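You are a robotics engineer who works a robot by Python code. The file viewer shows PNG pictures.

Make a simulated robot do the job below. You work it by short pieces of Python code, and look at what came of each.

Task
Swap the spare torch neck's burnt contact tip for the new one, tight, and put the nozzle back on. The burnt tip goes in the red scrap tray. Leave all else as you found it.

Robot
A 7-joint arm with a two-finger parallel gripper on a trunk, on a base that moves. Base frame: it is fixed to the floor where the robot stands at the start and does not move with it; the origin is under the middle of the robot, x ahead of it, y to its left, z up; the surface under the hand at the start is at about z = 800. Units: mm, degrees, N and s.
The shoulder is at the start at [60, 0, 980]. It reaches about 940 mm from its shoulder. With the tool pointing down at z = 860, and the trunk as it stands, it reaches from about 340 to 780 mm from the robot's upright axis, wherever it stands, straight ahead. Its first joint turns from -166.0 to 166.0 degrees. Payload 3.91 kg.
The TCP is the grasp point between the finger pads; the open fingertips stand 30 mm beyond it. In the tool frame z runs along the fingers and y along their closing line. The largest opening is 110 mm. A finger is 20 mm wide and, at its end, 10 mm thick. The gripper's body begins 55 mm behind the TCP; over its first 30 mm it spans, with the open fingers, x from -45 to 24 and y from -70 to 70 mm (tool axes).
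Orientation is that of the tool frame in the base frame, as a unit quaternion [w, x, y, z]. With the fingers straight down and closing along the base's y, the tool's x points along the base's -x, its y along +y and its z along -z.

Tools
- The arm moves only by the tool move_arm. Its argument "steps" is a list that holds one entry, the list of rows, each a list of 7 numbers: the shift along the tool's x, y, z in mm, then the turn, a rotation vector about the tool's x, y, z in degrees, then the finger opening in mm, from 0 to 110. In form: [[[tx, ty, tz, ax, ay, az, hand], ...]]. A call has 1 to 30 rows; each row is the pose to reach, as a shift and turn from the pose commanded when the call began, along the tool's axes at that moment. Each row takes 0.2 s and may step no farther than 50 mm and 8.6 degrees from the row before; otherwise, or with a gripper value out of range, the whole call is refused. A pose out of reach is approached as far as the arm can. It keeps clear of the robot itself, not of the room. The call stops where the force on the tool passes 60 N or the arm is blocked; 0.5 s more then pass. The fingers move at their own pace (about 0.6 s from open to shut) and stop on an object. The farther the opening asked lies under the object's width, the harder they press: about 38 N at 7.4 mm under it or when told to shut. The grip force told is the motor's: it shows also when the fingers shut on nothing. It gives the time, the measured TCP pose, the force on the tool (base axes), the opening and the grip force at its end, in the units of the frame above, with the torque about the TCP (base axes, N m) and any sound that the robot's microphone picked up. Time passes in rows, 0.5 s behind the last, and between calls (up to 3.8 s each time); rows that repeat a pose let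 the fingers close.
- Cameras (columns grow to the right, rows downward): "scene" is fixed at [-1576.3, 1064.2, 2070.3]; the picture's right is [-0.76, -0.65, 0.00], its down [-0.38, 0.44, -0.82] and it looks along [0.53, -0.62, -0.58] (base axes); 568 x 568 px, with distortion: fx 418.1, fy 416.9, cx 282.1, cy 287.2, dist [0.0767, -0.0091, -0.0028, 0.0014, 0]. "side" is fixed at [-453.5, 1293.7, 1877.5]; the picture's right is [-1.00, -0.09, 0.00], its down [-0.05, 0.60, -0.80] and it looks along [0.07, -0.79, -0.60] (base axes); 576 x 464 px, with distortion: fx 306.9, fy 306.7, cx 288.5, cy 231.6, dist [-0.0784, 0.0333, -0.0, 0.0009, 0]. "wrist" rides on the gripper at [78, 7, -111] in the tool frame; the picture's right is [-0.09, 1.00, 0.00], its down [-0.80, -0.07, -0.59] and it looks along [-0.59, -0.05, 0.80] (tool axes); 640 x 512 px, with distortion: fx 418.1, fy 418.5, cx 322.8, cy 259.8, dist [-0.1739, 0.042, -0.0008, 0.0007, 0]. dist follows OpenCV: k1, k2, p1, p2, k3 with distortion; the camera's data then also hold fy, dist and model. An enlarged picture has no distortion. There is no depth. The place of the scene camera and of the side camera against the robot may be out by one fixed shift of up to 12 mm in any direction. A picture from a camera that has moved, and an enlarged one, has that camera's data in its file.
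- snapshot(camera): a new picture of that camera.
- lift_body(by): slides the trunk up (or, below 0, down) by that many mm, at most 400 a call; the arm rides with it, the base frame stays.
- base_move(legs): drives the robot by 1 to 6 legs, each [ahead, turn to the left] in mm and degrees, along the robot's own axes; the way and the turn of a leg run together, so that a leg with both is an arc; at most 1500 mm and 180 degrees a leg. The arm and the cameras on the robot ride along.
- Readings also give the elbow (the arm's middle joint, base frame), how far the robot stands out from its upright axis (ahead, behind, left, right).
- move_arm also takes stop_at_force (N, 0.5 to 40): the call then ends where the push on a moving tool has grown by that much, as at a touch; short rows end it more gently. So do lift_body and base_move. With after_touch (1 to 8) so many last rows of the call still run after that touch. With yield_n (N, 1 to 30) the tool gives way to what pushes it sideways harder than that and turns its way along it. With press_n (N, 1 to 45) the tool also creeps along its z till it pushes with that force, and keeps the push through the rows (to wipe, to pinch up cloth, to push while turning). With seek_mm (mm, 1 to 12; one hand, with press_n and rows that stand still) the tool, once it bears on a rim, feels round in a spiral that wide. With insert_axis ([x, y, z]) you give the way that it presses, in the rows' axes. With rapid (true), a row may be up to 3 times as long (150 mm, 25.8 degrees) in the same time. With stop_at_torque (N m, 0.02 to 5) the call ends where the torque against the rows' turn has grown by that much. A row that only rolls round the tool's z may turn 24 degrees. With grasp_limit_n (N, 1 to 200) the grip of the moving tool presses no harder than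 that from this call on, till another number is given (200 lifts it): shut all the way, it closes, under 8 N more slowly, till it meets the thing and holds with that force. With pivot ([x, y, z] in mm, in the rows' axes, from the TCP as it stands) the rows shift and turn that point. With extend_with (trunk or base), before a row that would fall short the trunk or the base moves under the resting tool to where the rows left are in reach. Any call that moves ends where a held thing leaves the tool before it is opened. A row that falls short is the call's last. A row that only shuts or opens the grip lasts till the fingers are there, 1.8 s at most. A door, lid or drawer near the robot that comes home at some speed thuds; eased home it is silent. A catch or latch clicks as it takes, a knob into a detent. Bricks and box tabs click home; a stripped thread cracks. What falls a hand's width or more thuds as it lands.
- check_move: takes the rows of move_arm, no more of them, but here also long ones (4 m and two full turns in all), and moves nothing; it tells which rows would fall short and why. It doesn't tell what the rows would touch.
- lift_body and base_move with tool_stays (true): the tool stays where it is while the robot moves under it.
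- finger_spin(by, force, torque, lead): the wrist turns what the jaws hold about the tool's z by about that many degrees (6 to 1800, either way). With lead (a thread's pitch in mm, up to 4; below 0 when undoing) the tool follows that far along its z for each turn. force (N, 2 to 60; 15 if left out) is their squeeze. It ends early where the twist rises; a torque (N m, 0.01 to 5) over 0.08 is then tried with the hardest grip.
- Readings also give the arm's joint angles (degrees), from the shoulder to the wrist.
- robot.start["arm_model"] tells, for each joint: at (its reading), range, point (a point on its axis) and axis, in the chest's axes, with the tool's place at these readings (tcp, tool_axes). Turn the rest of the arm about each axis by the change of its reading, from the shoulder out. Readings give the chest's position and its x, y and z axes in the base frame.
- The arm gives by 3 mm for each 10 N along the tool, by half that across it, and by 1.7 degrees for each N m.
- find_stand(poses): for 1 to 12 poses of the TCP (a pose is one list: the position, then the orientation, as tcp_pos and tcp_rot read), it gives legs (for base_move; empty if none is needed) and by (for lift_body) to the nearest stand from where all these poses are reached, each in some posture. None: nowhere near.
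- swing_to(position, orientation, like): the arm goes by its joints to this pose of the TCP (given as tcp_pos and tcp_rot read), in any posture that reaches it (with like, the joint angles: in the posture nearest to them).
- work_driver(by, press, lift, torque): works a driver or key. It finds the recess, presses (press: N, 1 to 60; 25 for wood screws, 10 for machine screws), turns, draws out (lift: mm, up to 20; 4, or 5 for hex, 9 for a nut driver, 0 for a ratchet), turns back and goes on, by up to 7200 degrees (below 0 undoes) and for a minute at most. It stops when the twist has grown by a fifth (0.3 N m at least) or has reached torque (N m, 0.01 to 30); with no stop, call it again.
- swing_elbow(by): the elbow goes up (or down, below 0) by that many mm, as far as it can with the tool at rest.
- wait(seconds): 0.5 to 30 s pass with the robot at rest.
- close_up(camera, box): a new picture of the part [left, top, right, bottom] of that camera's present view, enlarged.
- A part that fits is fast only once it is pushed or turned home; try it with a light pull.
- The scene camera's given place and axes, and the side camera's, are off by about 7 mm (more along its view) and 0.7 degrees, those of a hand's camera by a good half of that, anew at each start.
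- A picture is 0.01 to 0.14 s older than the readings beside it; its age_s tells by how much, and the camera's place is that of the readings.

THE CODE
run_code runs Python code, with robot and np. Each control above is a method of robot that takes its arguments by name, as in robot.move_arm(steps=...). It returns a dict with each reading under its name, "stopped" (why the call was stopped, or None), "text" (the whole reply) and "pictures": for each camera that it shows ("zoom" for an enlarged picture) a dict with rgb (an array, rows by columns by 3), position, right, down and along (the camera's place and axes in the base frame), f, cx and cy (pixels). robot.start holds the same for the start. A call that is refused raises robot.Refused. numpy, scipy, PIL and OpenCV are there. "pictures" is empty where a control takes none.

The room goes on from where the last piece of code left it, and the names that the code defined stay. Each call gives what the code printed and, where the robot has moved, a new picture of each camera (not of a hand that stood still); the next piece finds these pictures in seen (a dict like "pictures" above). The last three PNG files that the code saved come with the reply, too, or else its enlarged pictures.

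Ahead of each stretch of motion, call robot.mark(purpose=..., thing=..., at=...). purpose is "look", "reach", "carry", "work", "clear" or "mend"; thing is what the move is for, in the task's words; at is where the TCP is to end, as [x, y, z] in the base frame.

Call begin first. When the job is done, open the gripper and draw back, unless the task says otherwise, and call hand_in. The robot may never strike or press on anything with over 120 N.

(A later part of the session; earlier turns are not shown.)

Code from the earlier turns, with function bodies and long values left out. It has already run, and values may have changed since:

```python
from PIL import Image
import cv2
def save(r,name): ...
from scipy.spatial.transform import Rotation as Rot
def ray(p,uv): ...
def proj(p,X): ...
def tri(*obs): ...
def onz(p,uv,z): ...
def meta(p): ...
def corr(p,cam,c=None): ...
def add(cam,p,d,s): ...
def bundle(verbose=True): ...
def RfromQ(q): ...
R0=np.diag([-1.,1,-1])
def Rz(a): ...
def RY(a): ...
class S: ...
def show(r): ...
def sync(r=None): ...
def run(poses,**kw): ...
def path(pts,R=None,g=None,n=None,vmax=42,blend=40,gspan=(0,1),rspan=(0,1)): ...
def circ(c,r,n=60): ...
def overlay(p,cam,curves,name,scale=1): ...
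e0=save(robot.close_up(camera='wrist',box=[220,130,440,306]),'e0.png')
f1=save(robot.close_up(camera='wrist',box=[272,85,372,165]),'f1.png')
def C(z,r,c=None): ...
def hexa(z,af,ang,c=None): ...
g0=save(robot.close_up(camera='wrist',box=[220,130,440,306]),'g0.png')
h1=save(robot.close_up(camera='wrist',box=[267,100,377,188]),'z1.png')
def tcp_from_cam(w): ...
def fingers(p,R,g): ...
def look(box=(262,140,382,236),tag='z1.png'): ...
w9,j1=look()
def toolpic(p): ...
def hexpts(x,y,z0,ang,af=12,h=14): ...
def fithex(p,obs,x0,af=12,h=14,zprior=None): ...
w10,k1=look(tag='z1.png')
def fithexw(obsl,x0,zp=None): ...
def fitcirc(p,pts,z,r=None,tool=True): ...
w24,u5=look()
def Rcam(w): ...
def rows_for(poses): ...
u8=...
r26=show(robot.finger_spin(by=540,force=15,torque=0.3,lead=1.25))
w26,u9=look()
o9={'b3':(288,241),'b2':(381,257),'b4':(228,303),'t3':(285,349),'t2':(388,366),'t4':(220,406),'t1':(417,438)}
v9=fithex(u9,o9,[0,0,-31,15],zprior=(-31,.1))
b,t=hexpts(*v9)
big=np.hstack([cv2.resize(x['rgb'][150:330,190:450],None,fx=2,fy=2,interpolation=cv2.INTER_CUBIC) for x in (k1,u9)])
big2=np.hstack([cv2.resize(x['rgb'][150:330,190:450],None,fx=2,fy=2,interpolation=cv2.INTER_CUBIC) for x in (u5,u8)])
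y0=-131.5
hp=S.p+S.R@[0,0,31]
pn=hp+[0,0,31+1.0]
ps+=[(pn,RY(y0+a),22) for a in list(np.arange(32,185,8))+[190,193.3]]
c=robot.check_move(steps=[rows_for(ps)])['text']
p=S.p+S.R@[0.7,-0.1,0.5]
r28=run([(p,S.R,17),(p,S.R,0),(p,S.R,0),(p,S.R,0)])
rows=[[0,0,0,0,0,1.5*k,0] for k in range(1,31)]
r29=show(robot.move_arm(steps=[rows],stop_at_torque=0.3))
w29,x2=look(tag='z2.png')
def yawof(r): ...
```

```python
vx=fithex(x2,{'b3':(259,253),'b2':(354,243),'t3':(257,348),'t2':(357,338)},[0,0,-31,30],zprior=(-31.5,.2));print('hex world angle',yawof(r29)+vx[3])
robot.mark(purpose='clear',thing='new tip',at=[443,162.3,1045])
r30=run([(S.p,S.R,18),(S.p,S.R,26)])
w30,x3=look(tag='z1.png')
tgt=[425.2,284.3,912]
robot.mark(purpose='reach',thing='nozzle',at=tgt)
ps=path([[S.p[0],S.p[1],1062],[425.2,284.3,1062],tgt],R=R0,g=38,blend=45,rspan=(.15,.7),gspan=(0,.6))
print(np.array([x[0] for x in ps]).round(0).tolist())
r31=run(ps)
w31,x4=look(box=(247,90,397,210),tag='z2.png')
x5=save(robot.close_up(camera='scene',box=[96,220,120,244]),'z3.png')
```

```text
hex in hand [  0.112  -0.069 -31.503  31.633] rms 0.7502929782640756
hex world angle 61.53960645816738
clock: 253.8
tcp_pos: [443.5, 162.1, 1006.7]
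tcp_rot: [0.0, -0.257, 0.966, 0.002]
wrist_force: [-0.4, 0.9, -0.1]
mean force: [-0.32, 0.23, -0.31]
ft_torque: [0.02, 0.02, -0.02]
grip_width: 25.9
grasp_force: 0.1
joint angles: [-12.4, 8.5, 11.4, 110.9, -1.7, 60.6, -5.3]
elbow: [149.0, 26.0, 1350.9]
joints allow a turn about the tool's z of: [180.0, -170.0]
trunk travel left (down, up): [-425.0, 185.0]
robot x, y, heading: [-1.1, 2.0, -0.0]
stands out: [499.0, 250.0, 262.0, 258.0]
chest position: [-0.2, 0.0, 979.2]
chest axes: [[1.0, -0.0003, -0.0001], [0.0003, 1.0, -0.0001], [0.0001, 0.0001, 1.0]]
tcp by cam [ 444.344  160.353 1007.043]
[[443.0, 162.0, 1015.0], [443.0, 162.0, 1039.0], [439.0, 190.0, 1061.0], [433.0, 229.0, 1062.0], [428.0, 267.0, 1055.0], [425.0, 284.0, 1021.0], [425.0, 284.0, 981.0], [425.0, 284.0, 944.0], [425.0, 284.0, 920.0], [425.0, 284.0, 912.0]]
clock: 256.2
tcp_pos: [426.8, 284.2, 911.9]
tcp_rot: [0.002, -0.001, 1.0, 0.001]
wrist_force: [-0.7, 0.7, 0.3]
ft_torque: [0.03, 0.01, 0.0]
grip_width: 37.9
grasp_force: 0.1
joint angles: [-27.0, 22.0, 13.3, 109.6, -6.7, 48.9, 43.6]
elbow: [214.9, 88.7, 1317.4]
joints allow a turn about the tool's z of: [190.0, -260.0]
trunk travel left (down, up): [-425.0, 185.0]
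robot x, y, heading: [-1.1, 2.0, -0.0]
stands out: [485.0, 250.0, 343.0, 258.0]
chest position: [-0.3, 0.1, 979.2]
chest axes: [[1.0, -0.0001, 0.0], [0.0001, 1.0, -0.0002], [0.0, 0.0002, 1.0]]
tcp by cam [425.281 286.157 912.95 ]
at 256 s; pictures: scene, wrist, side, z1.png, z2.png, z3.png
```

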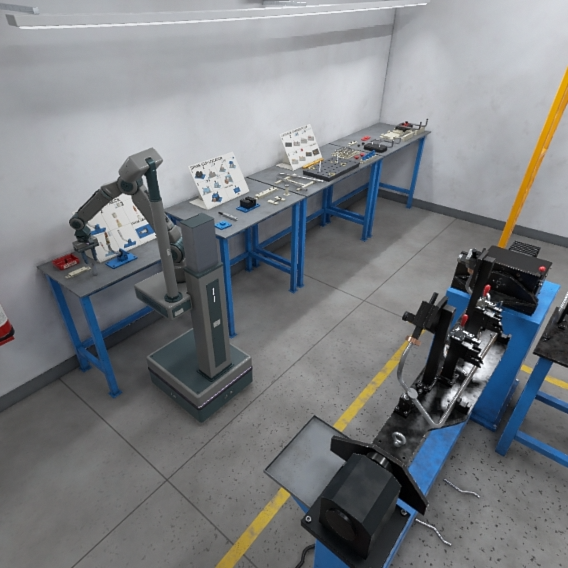

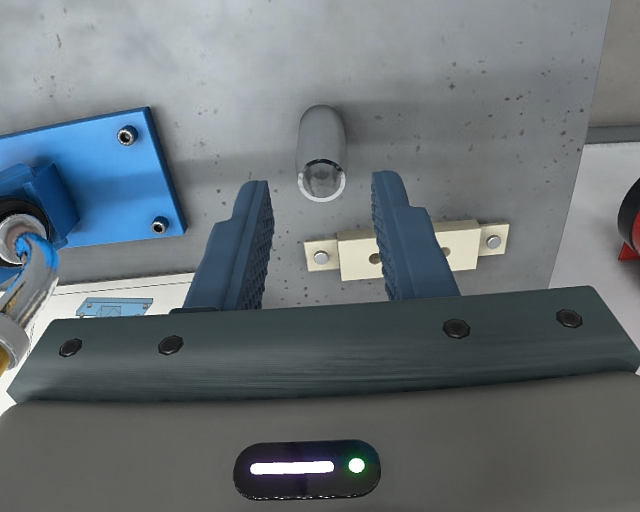

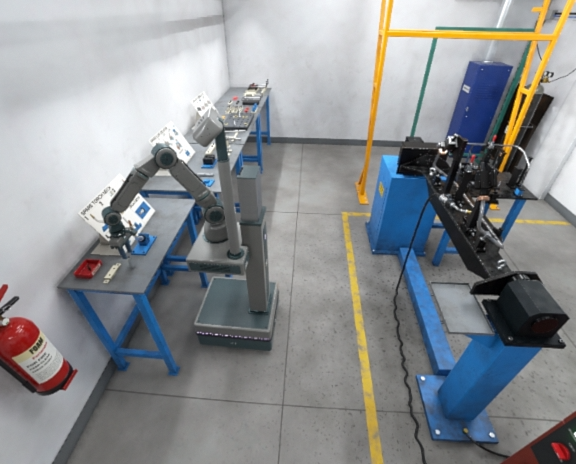

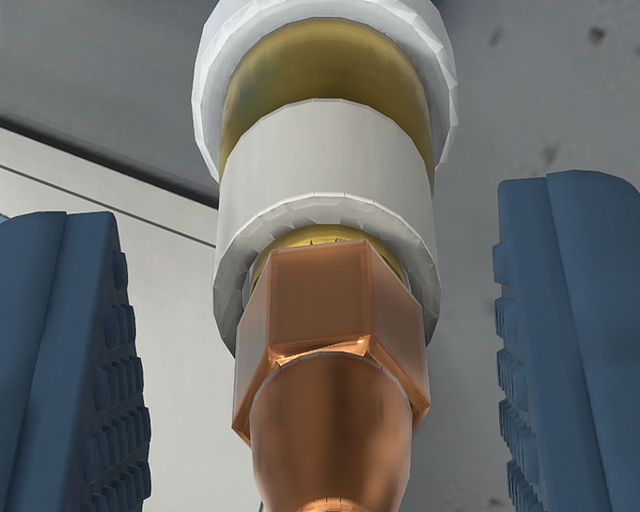

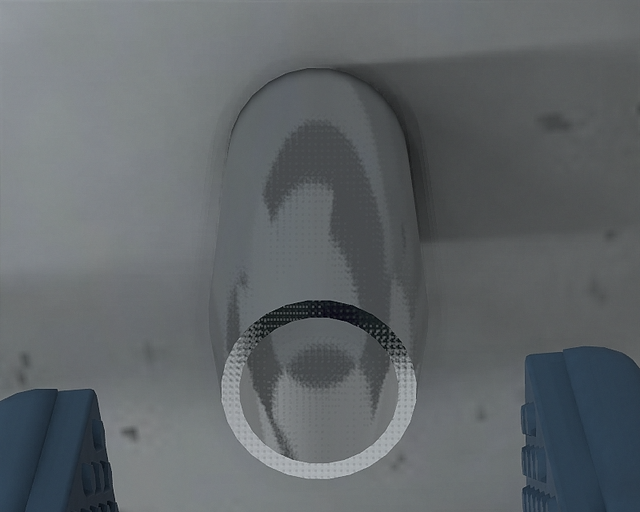

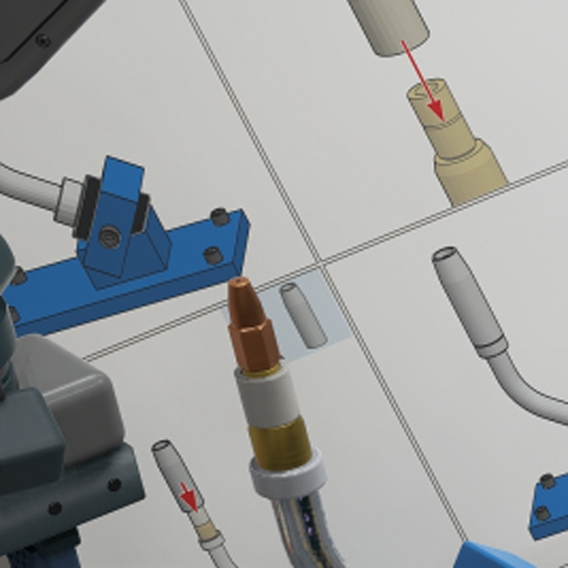

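```python
ref=fitcirc(g0,[(196,455),(228,398),(294,377),(362,398),(392,455)],22.5);print('ref in grip',ref)
now=fitcirc(x4,[(221,392),(319,300),(417,390),(319,479),(250,327),(388,325)],-45);print('now',now)
d=now[0][:2]-ref[0][:2];print(d)
S.p=np.array([425.9,285.0,912.4])
tgt=S.p+[d[0],d[1],-67]
robot.mark(purpose='reach',thing='nozzle',at=tgt.tolist())
r32=run(path([tgt],R=R0,g=34,vmax=22))
w32,y1=look(box=(220,130,440,306))
```

```text
ref in grip (array([-1.158, -0.081,  9.727]), np.float64(0.06496620054475599))
now (array([-1.398,  0.305,  9.85 ]), np.float64(0.06154423797154962))
[-0.24   0.385]
clock: 257.8
tcp_pos: [426.1, 284.1, 845.1]
tcp_rot: [0.002, -0.001, 1.0, 0.0]
wrist_force: [0.3, -0.2, -1.0]
ft_torque: [0.01, 0.01, 0.01]
grip_width: 34.8
grasp_force: 0.1
joint angles: [-28.4, 28.6, 11.7, 112.6, -8.9, 39.5, 45.4]
elbow: [245.8, 108.0, 1294.6]
joints allow a turn about the tool's z of: [190.0, -260.0]
trunk travel left (down, up): [-425.0, 185.0]
robot x, y, heading: [-1.1, 2.0, -0.0]
stands out: [485.0, 250.0, 344.0, 258.0]
chest position: [-0.3, 0.0, 979.2]
chest axes: [[1.0, 0.0, 0.0], [0.0, 1.0, -0.0001], [0.0, 0.0001, 1.0]]
tcp by cam [426.981 282.953 845.978]
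at 258 s; pictures: scene, wrist, side, z1.png
```

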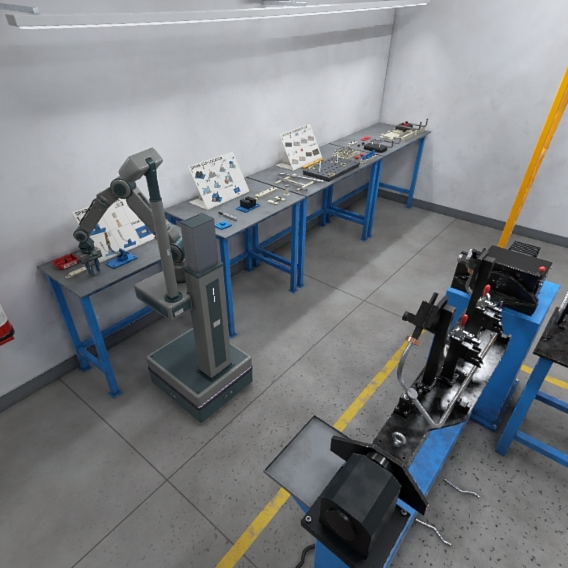

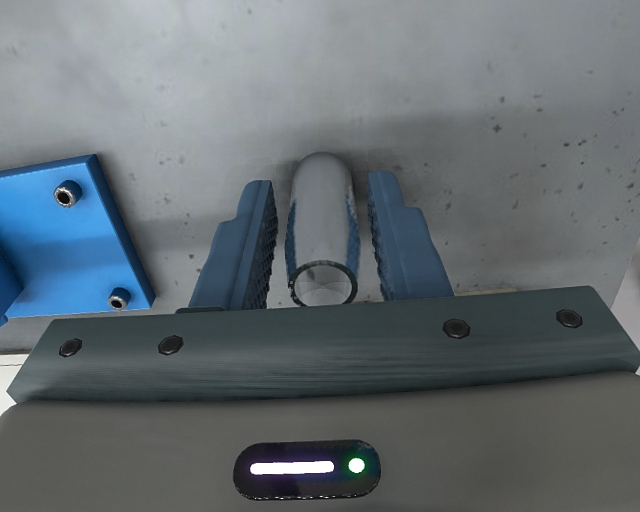

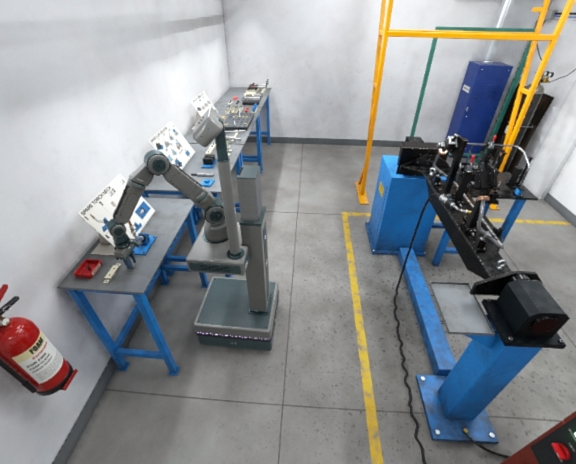

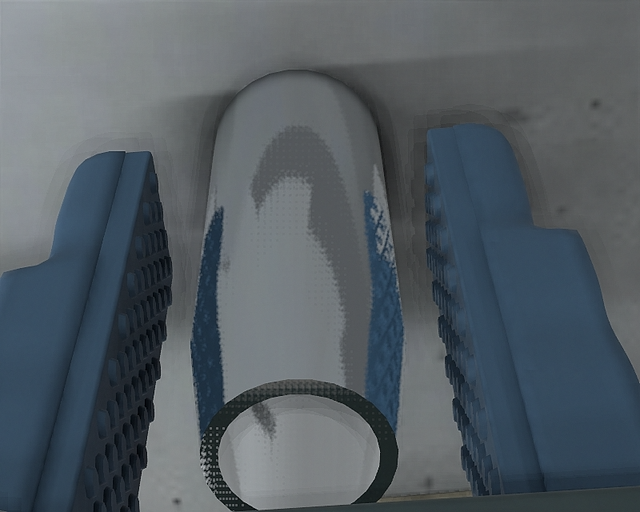

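```python
p=S.p+[0,0.4,0]
robot.mark(purpose='reach',thing='nozzle',at=p.tolist())
r33=run([(p,R0,28),(p,R0,0),(p,R0,0),(p,R0,0)])
w33,y2=look(box=(220,130,440,306),tag='y2.png')
if r33['grip_width']>20:
    S.p=np.array([426.3,284.0,845.4])
    tgt=[444.4,162.6,1066]
    robot.mark(purpose='carry',thing='nozzle',at=tgt)
    ps=path([[426.3,284,1080],[444.4,162.6,1080],tgt],R=R0,g=0,blend=60,vmax=38)
    print(np.array([x[0] for x in ps]).round(0).tolist())
    r34=run(ps)
    w34,y3=look(box=(247,85,397,205),tag='z1.png')
    y4=save(robot.close_up(camera='scene',box=[94,214,122,246]),'z2.png')
    y5=save(robot.close_up(camera='side',box=[112,204,148,234]),'z3.png')
```

```text
clock: 259.2
tcp_pos: [426.3, 284.3, 844.8]
tcp_rot: [0.001, -0.001, 1.0, 0.0]
wrist_force: [-0.5, -0.3, 0.0]
mean force: [-0.16, -0.48, 0.51]
ft_torque: [0.0, 0.01, -0.02]
grip_width: 23.4
grasp_force: 38.4
joint angles: [-28.4, 28.6, 11.7, 112.6, -8.9, 39.5, 45.5]
elbow: [245.8, 108.0, 1294.6]
joints allow a turn about the tool's z of: [190.0, -260.0]
trunk travel left (down, up): [-425.0, 185.0]
robot x, y, heading: [-1.1, 2.0, -0.0]
stands out: [486.0, 250.0, 345.0, 258.0]
chest position: [-0.3, 0.0, 979.2]
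chest axes: [[1.0, 0.0, 0.0], [0.0, 1.0, -0.0001], [0.0, 0.0001, 1.0]]
tcp by cam [427.053 283.185 845.652]
[[426.0, 284.0, 851.0], [426.0, 284.0, 867.0], [426.0, 284.0, 894.0], [426.0, 284.0, 929.0], [426.0, 284.0, 964.0], [426.0, 284.0, 1000.0], [426.0, 283.0, 1035.0], [429.0, 268.0, 1066.0], [433.0, 237.0, 1079.0], [439.0, 202.0, 1080.0], [442.0, 175.0, 1078.0], [444.0, 163.0, 1071.0], [444.0, 163.0, 1066.0]]
clock: 262.2
tcp_pos: [443.6, 164.2, 1064.0]
tcp_rot: [0.002, -0.001, 1.0, 0.0]
wrist_force: [-0.2, -0.2, -1.0]
ft_torque: [0.0, 0.02, 0.02]
grip_width: 23.4
grasp_force: 37.9
joint angles: [-15.6, 5.7, 8.1, 104.4, -0.9, 69.8, 23.8]
elbow: [130.1, 25.5, 1352.0]
joints allow a turn about the tool's z of: [150.0, -200.0]
trunk travel left (down, up): [-425.0, 185.0]
robot x, y, heading: [-1.1, 2.0, -0.0]
stands out: [495.0, 250.0, 262.0, 258.0]
chest position: [-0.2, 0.0, 979.2]
chest axes: [[1.0, 0.0, -0.0002], [0.0, 1.0, -0.0001], [0.0002, 0.0001, 1.0]]
tcp by cam [ 444.62   162.942 1064.657]
at 262 s; pictures: scene, wrist, side, z1.png, z2.png, z3.png
```

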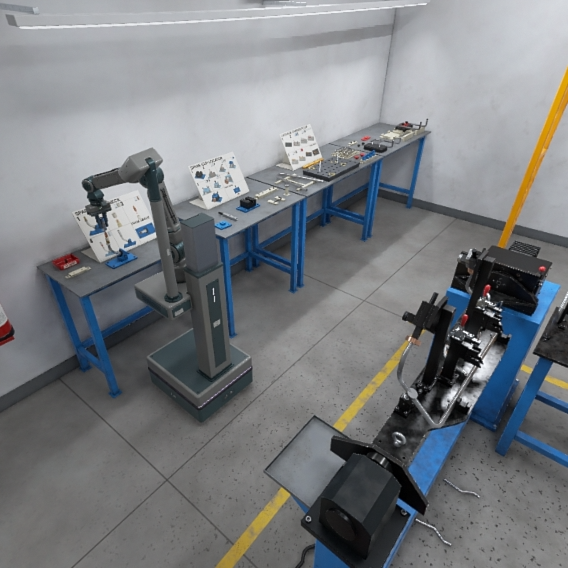

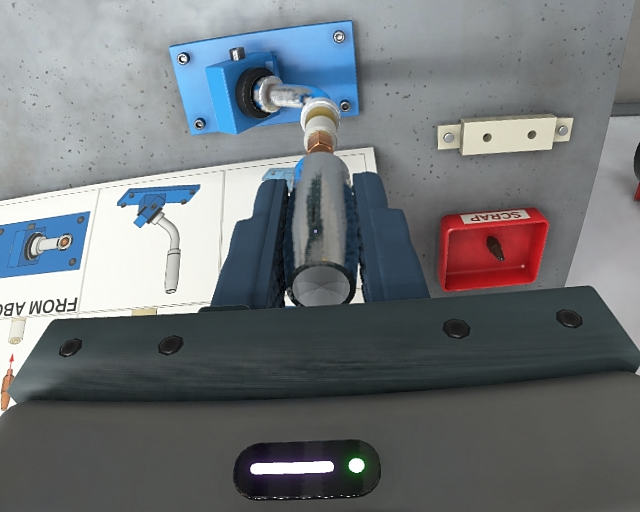

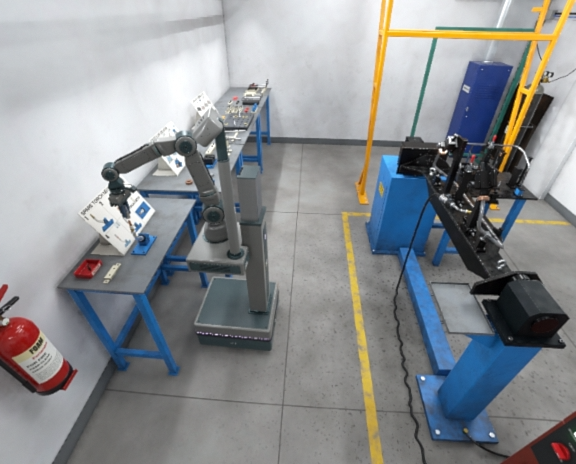

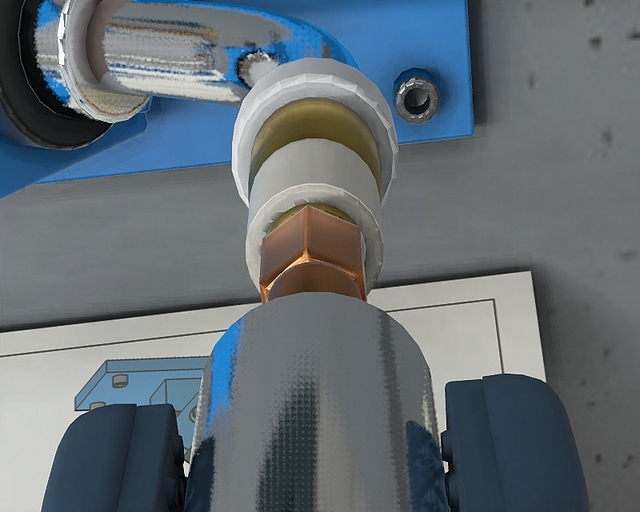

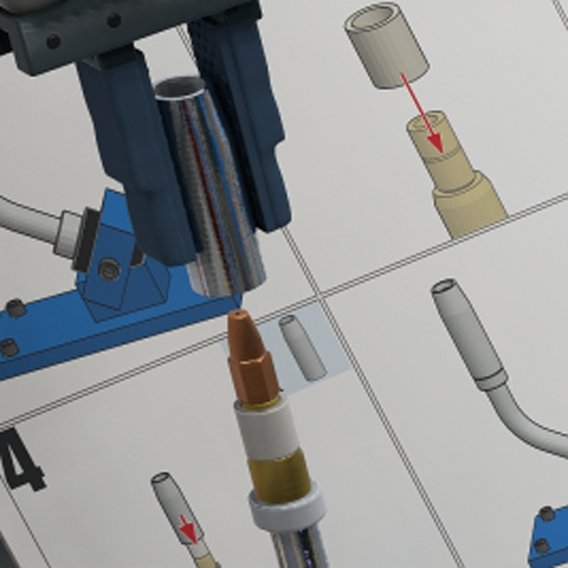

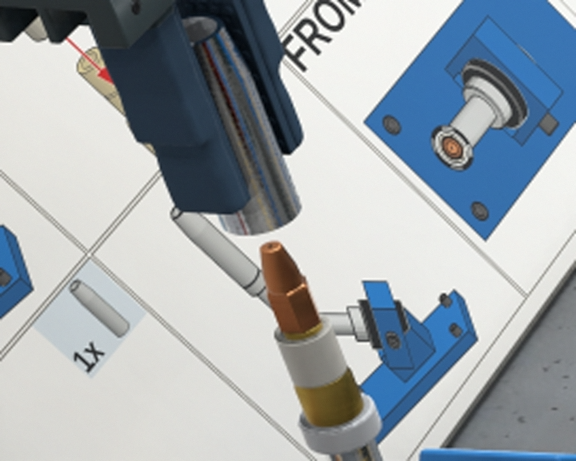

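```python
zs=972
print('sleeve now',fitcirc(y3,[(246,250),(266,202),(314,183),(363,202),(383,250)],zs-1064.6))
print('sleeve at removal',fitcirc(f1,[(229,315),(257,250),(325,220),(395,250),(425,315)],zs-1076.1))
print('sleeve h1',fitcirc(h1,[(218,295),(246,226),(316,197),(389,226),(418,295)],zs-1052.4))
print('sleeve j1',fitcirc(j1,[(319,186),(213,280),(241,218),(400,213),(441,285)],zs-1007.2))
y6=save(robot.close_up(camera='wrist',box=[220,130,440,306]),'y6.png')
Image.fromarray(np.hstack([e0['rgb'],y6['rgb']])).save('z1.png')
Image.fromarray(((g0['rgb'].astype(float)+y6['rgb'])/2).astype(np.uint8)).save('z2.png')
```

```text
sleeve now (array([-0.549, -0.207,  8.509]), np.float64(0.03623666773536094))
sleeve at removal (array([-0.616,  1.128,  8.532]), np.float64(0.10423084057654997))
sleeve h1 (array([-1.038,  0.29 ,  8.625]), np.float64(0.02226188990776201))
sleeve j1 (array([-0.364,  0.694,  8.596]), np.float64(0.1381330208407956))
at 262 s; pictures: y6.png, z1.png, z2.png
```

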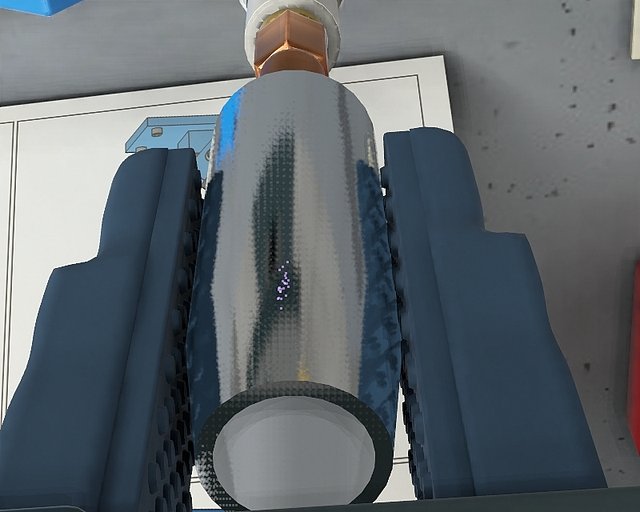

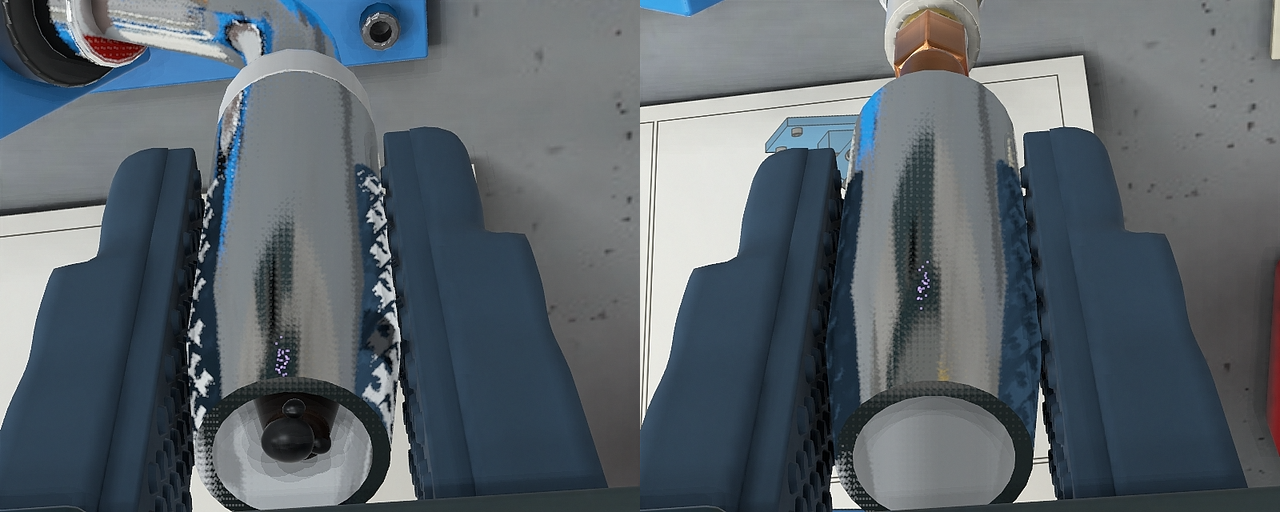

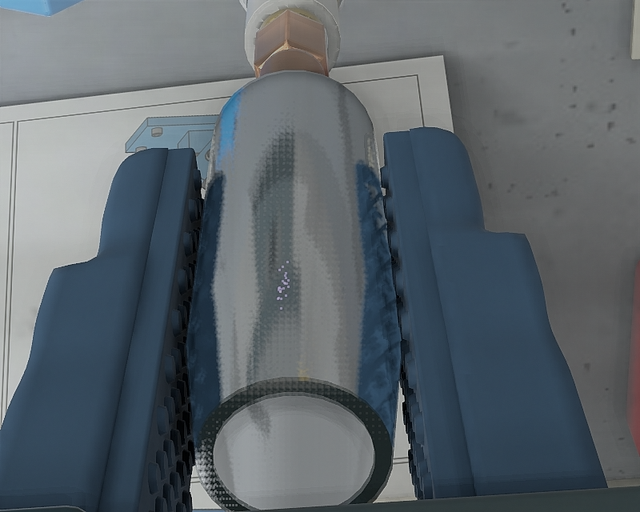

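```python
S.R=Rot.from_matrix(np.array([RfromQ(r34['tcp_rot']),Rcam(w34)])).mean().as_matrix()
S.p=np.array([444.2,163.3,1064.6])
xy=S.p[:2]+[0.15,-0.15]
robot.mark(purpose='carry',thing='nozzle',at=[xy[0],xy[1],986])
zs_=list(np.arange(1060,1004,-5.))+[1001,997,994,991,988,986,984]
r35=run([(np.array([*xy,z]),R0,0) for z in zs_],stop_at_force=8)
w35,y7=look(box=(220,130,440,306),tag='z1.png')
y8=save(robot.close_up(camera='scene',box=[88,215,133,260]),'z2.png')
y9=save(robot.close_up(camera='side',box=[105,198,160,242]),'z3.png')
```

```text
clock: 265.1
tcp_pos: [444.5, 163.6, 1018.2]
tcp_rot: [0.002, -0.001, 1.0, 0.0]
wrist_force: [-0.4, 0.0, 0.8]
ft_torque: [0.0, -0.03, 0.01]
grip_width: 23.4
grasp_force: 38.0
joint angles: [-15.7, 7.9, 8.1, 109.6, -1.3, 62.4, 24.2]
elbow: [144.4, 27.6, 1351.6]
joints allow a turn about the tool's z of: [150.0, -200.0]
trunk travel left (down, up): [-425.0, 185.0]
robot x, y, heading: [-1.1, 2.0, -0.0]
stands out: [498.0, 250.0, 262.0, 258.0]
chest position: [-0.2, 0.0, 979.2]
chest axes: [[1.0, 0.0, -0.0001], [0.0, 1.0, -0.0001], [0.0001, 0.0001, 1.0]]
stopped in row 12: the force on the tool changed by as much as was asked; the commanded pose now lies on the row's line, as far along as the tool got
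tcp by cam [ 444.271  163.382 1018.891]
at 265 s; pictures: scene, wrist, side, z1.png, z2.png, z3.png
```

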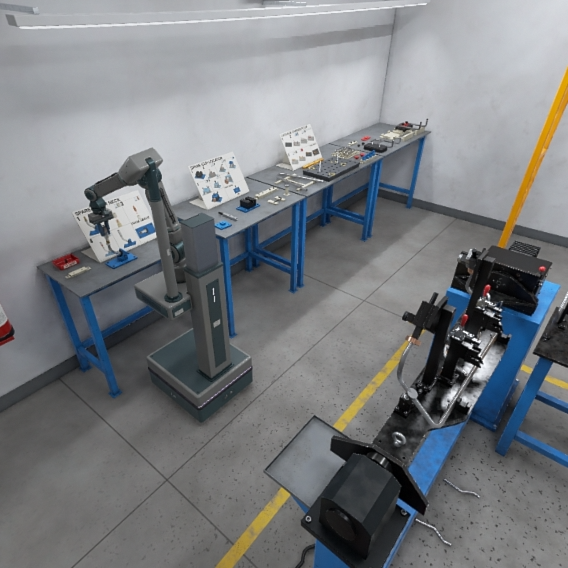

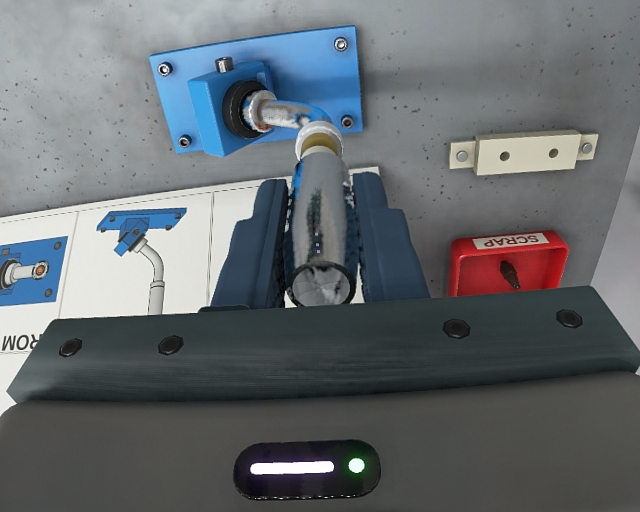

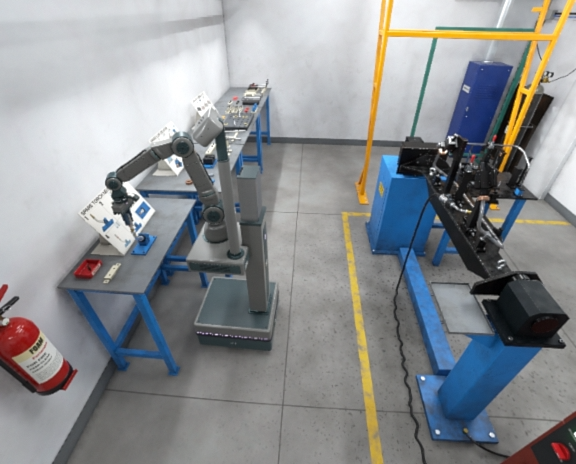

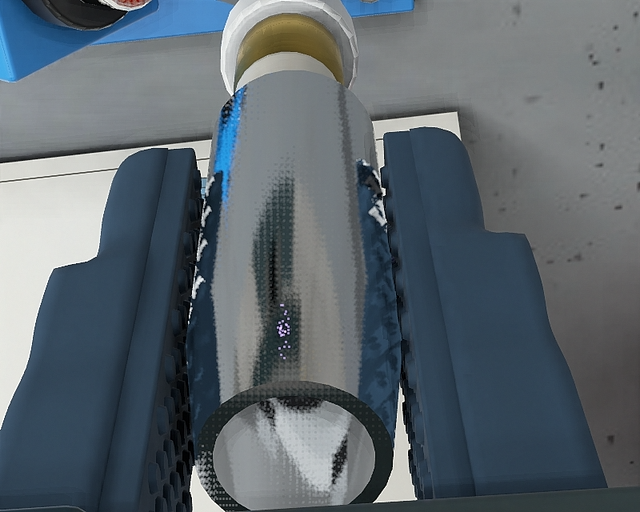

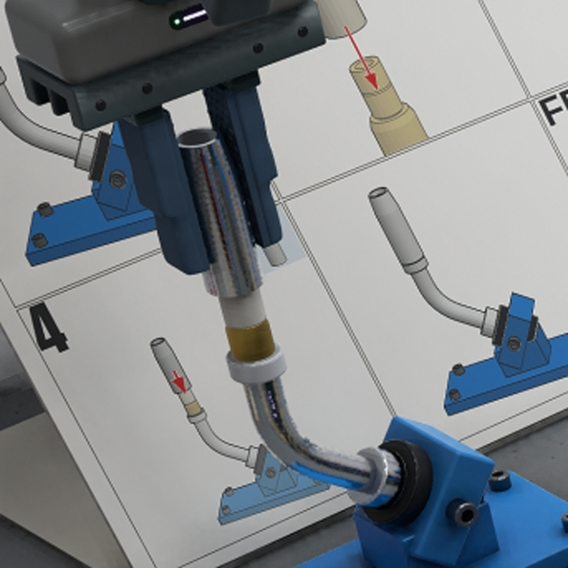

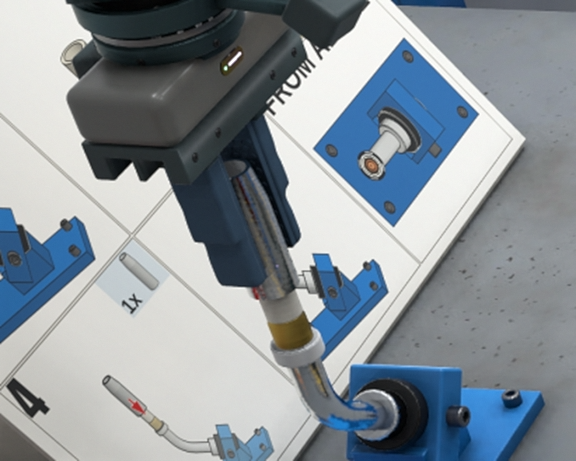

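```python
ya=save(robot.close_up(camera='wrist',box=[272,110,372,190]),'z1.png')
cvs=[C(953-1018.5,8.55,[-.6,0]),C(-47.5,12,[-.7,0]),C(938-1018.5,11.5,[-.6,0])]
overlay(toolpic(ya),'wrist',cvs,'z2.png',1.5)
cvs=[C(953-1052.4,8.55,[-1.0,0.3]),C(938-1052.4,11.5,[-1.0,0.3]),C(972-1052.4,8.55,[-1.0,0.3])]
overlay(toolpic(h1),'wrist',cvs,'z3.png',1.5)
```

```text
at 265 s; pictures: z1.png, z2.png, z3.png
```

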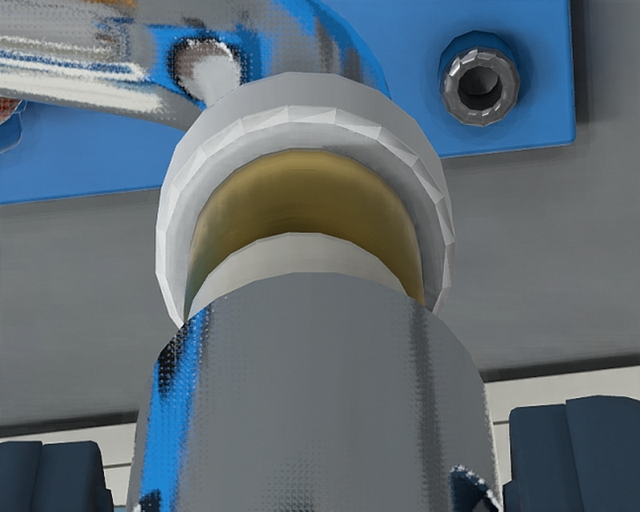

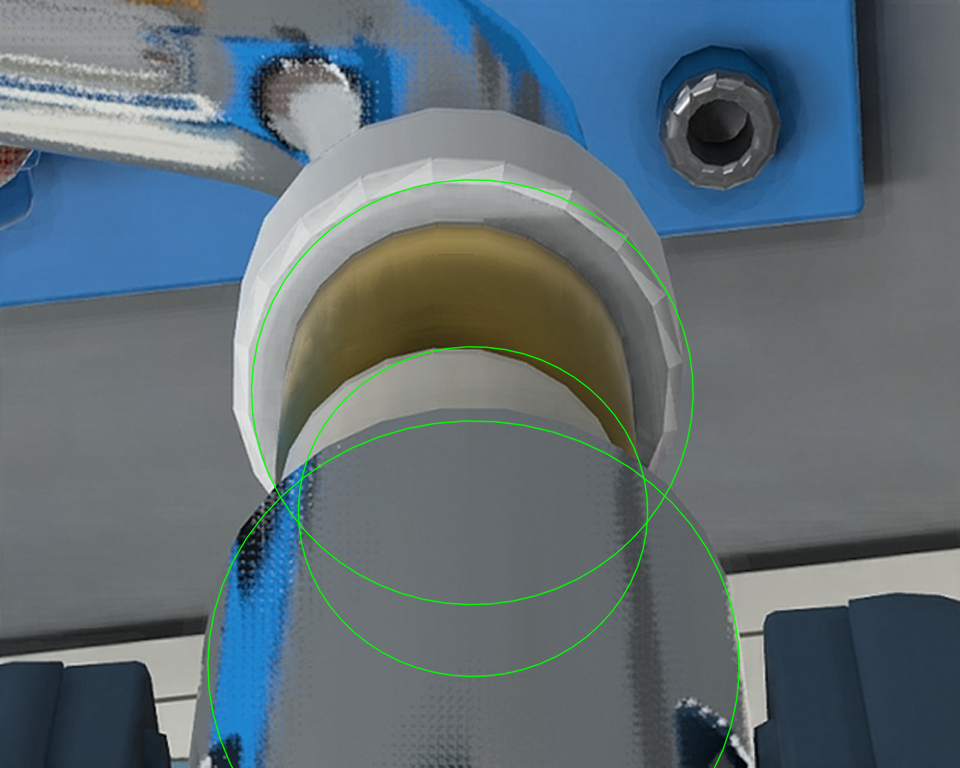

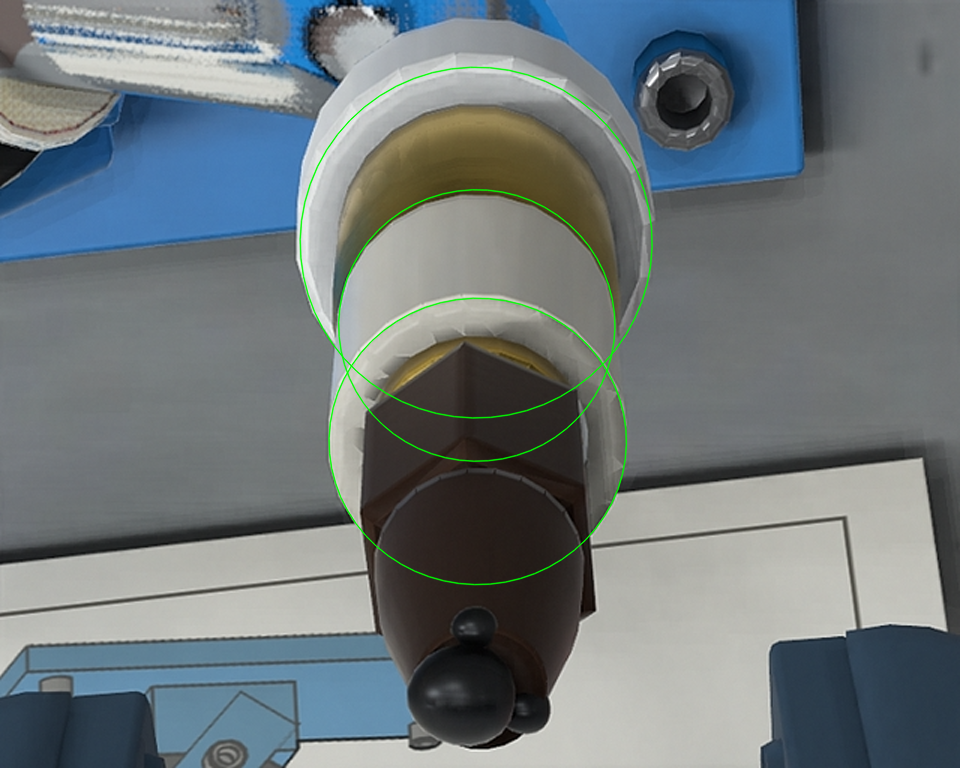

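```python
S.R=R0.copy()
p=S.p+[-0.1,-0.9,0]
robot.mark(purpose='mend',thing='nozzle',at=[p[0],p[1],986])
ps=[(p+[0,0,0.4],R0,0)]+[(p+[0,0,-d],R0,0) for d in (1.5,3.5,6,10,14,18,22,25,28,30,32,34)]
r36=run(ps,stop_at_force=8)
w36,yb=look(box=(220,130,440,306),tag='z1.png')
y8=save(robot.close_up(camera='scene',box=[88,215,133,260]),'z2.png')
y9=save(robot.close_up(camera='side',box=[105,198,160,242]),'z3.png')
```

```text
clock: 266.6
tcp_pos: [444.2, 163.1, 1018.2]
tcp_rot: [0.002, -0.001, 1.0, 0.0]
wrist_force: [0.5, 0.3, 2.0]
ft_torque: [0.0, -0.04, 0.01]
grip_width: 23.4
grasp_force: 38.3
joint angles: [-15.6, 7.8, 8.1, 109.7, -1.3, 62.4, 24.1]
elbow: [144.4, 27.6, 1351.6]
joints allow a turn about the tool's z of: [150.0, -200.0]
trunk travel left (down, up): [-425.0, 185.0]
robot x, y, heading: [-1.1, 2.0, -0.0]
stands out: [497.0, 250.0, 262.0, 258.0]
chest position: [-0.3, 0.0, 979.2]
chest axes: [[1.0, 0.0, 0.0], [0.0, 1.0, -0.0001], [0.0, 0.0001, 1.0]]
stopped in row 5: the force on the tool changed by as much as was asked; the commanded pose now lies on the row's line, as far along as the tool got
tcp by cam [ 443.943  162.882 1018.878]
at 267 s; pictures: scene, wrist, side, z1.png, z2.png, z3.png
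```

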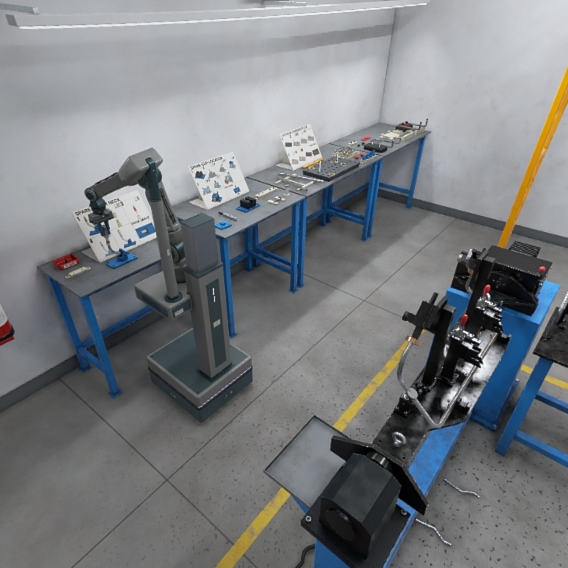

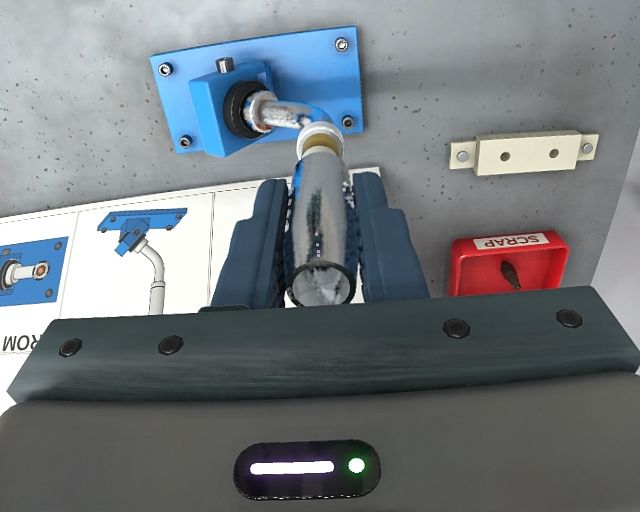

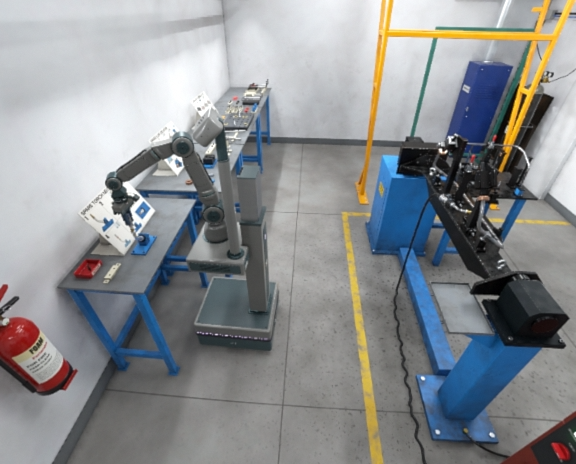

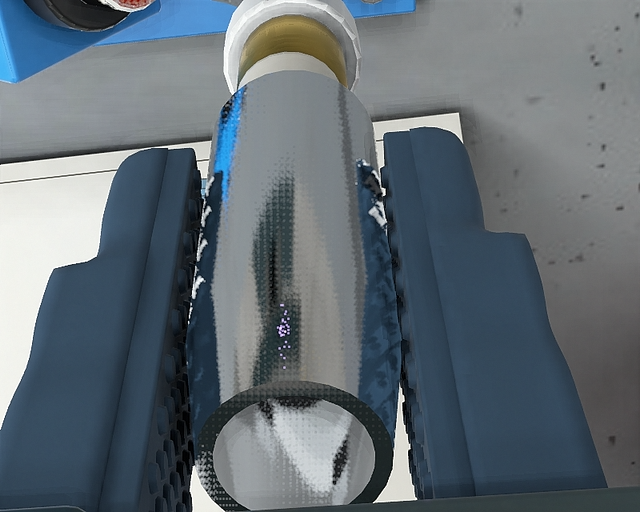

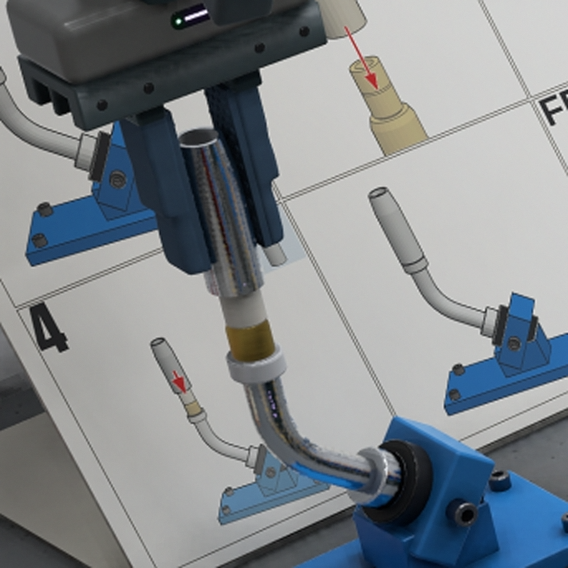

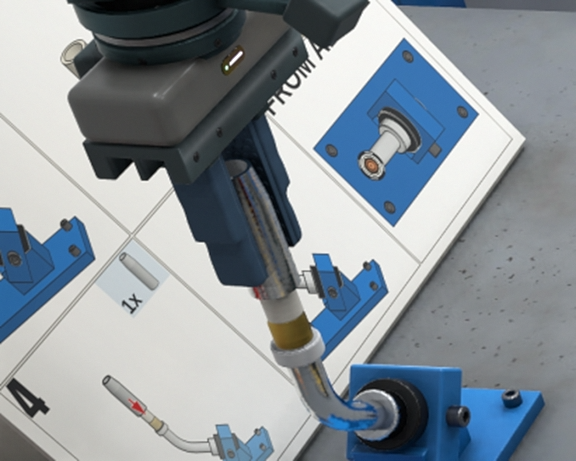

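```python
F=[]
for i in range(25):
    s=robot.snapshot(camera='wrist')
    if 'wrist_force' not in s: print(s.keys());break
    F.append([*s['wrist_force'],*s['ft_torque']])
if F: print(np.mean(F,0),np.std(F,0))
yc=save(robot.close_up(camera='wrist',box=[272,110,372,190]),'z1.png')
cvs=[C(953-1018.5,8.55,[-.6,0]),C(-48.5,12,[-.7,0]),C(938-1018.5,11.5,[-.6,0])]
overlay(toolpic(yc),'wrist',cvs,'z1.png',1.5)
yd=save(robot.close_up(camera='scene',box=[101,230,117,246]),'z2.png')
ye=save(robot.close_up(camera='side',box=[122,219,144,237]),'z3.png')
```

```text
dict_keys(['stopped', 'text', 'taken', 'pictures'])
at 267 s; pictures: z1.png, z2.png, z3.png
```

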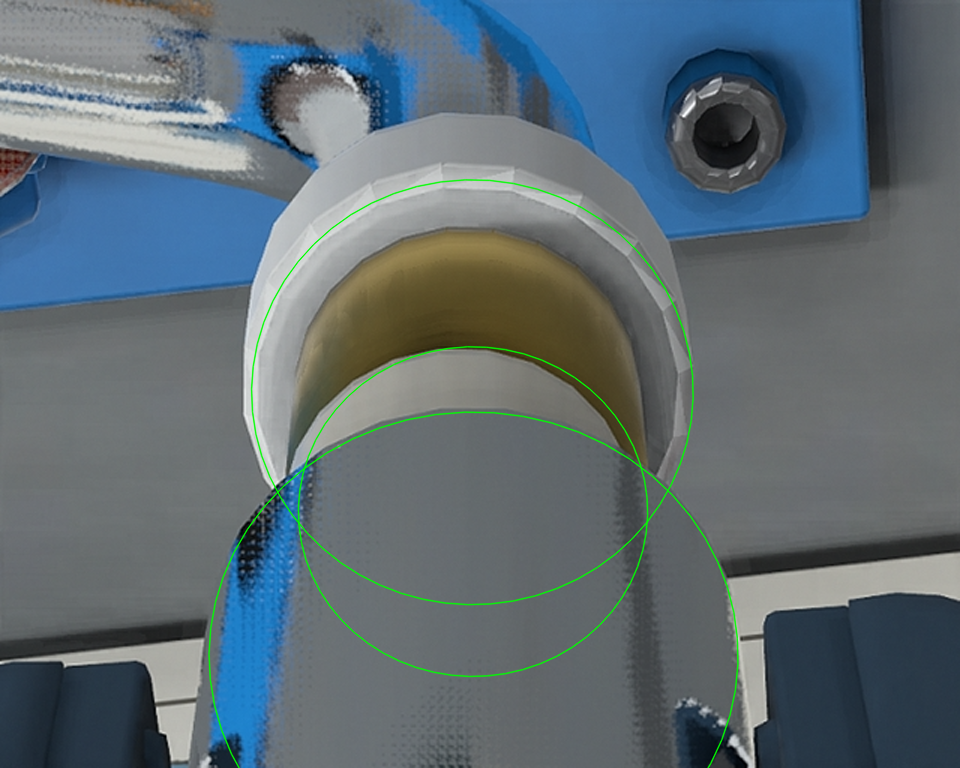

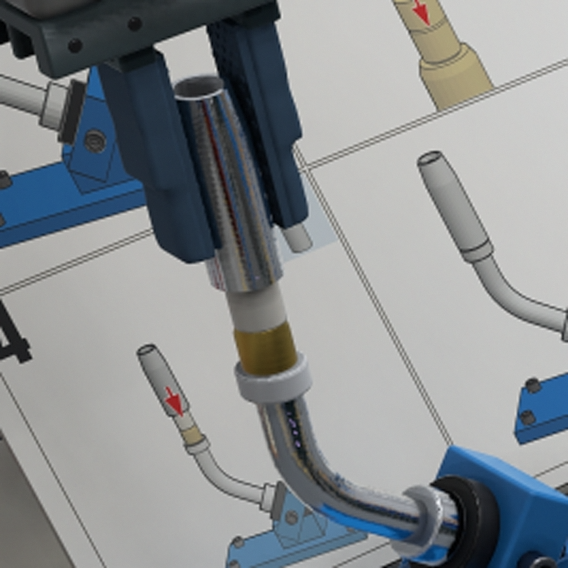

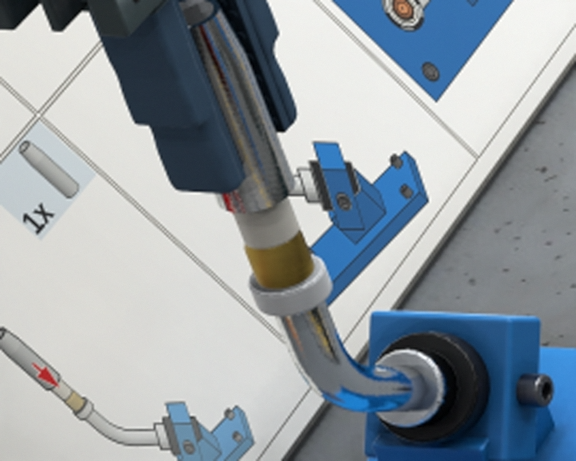

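```python
def up(p,box,s): 
    l,t,r,b=box;return cv2.resize(p['rgb'][t:b,l:r],None,fx=s,fy=s,interpolation=cv2.INTER_CUBIC)
Image.fromarray(up(e0,(195,30,395,190),5)).save('z1.png')
Image.fromarray(up(y6,(195,30,395,190),5)).save('z2.png')
Image.fromarray(up(yc,(120,50,520,370),2.5)).save('z3.png')
```

```text
at 267 s; pictures: z1.png, z2.png, z3.png
```

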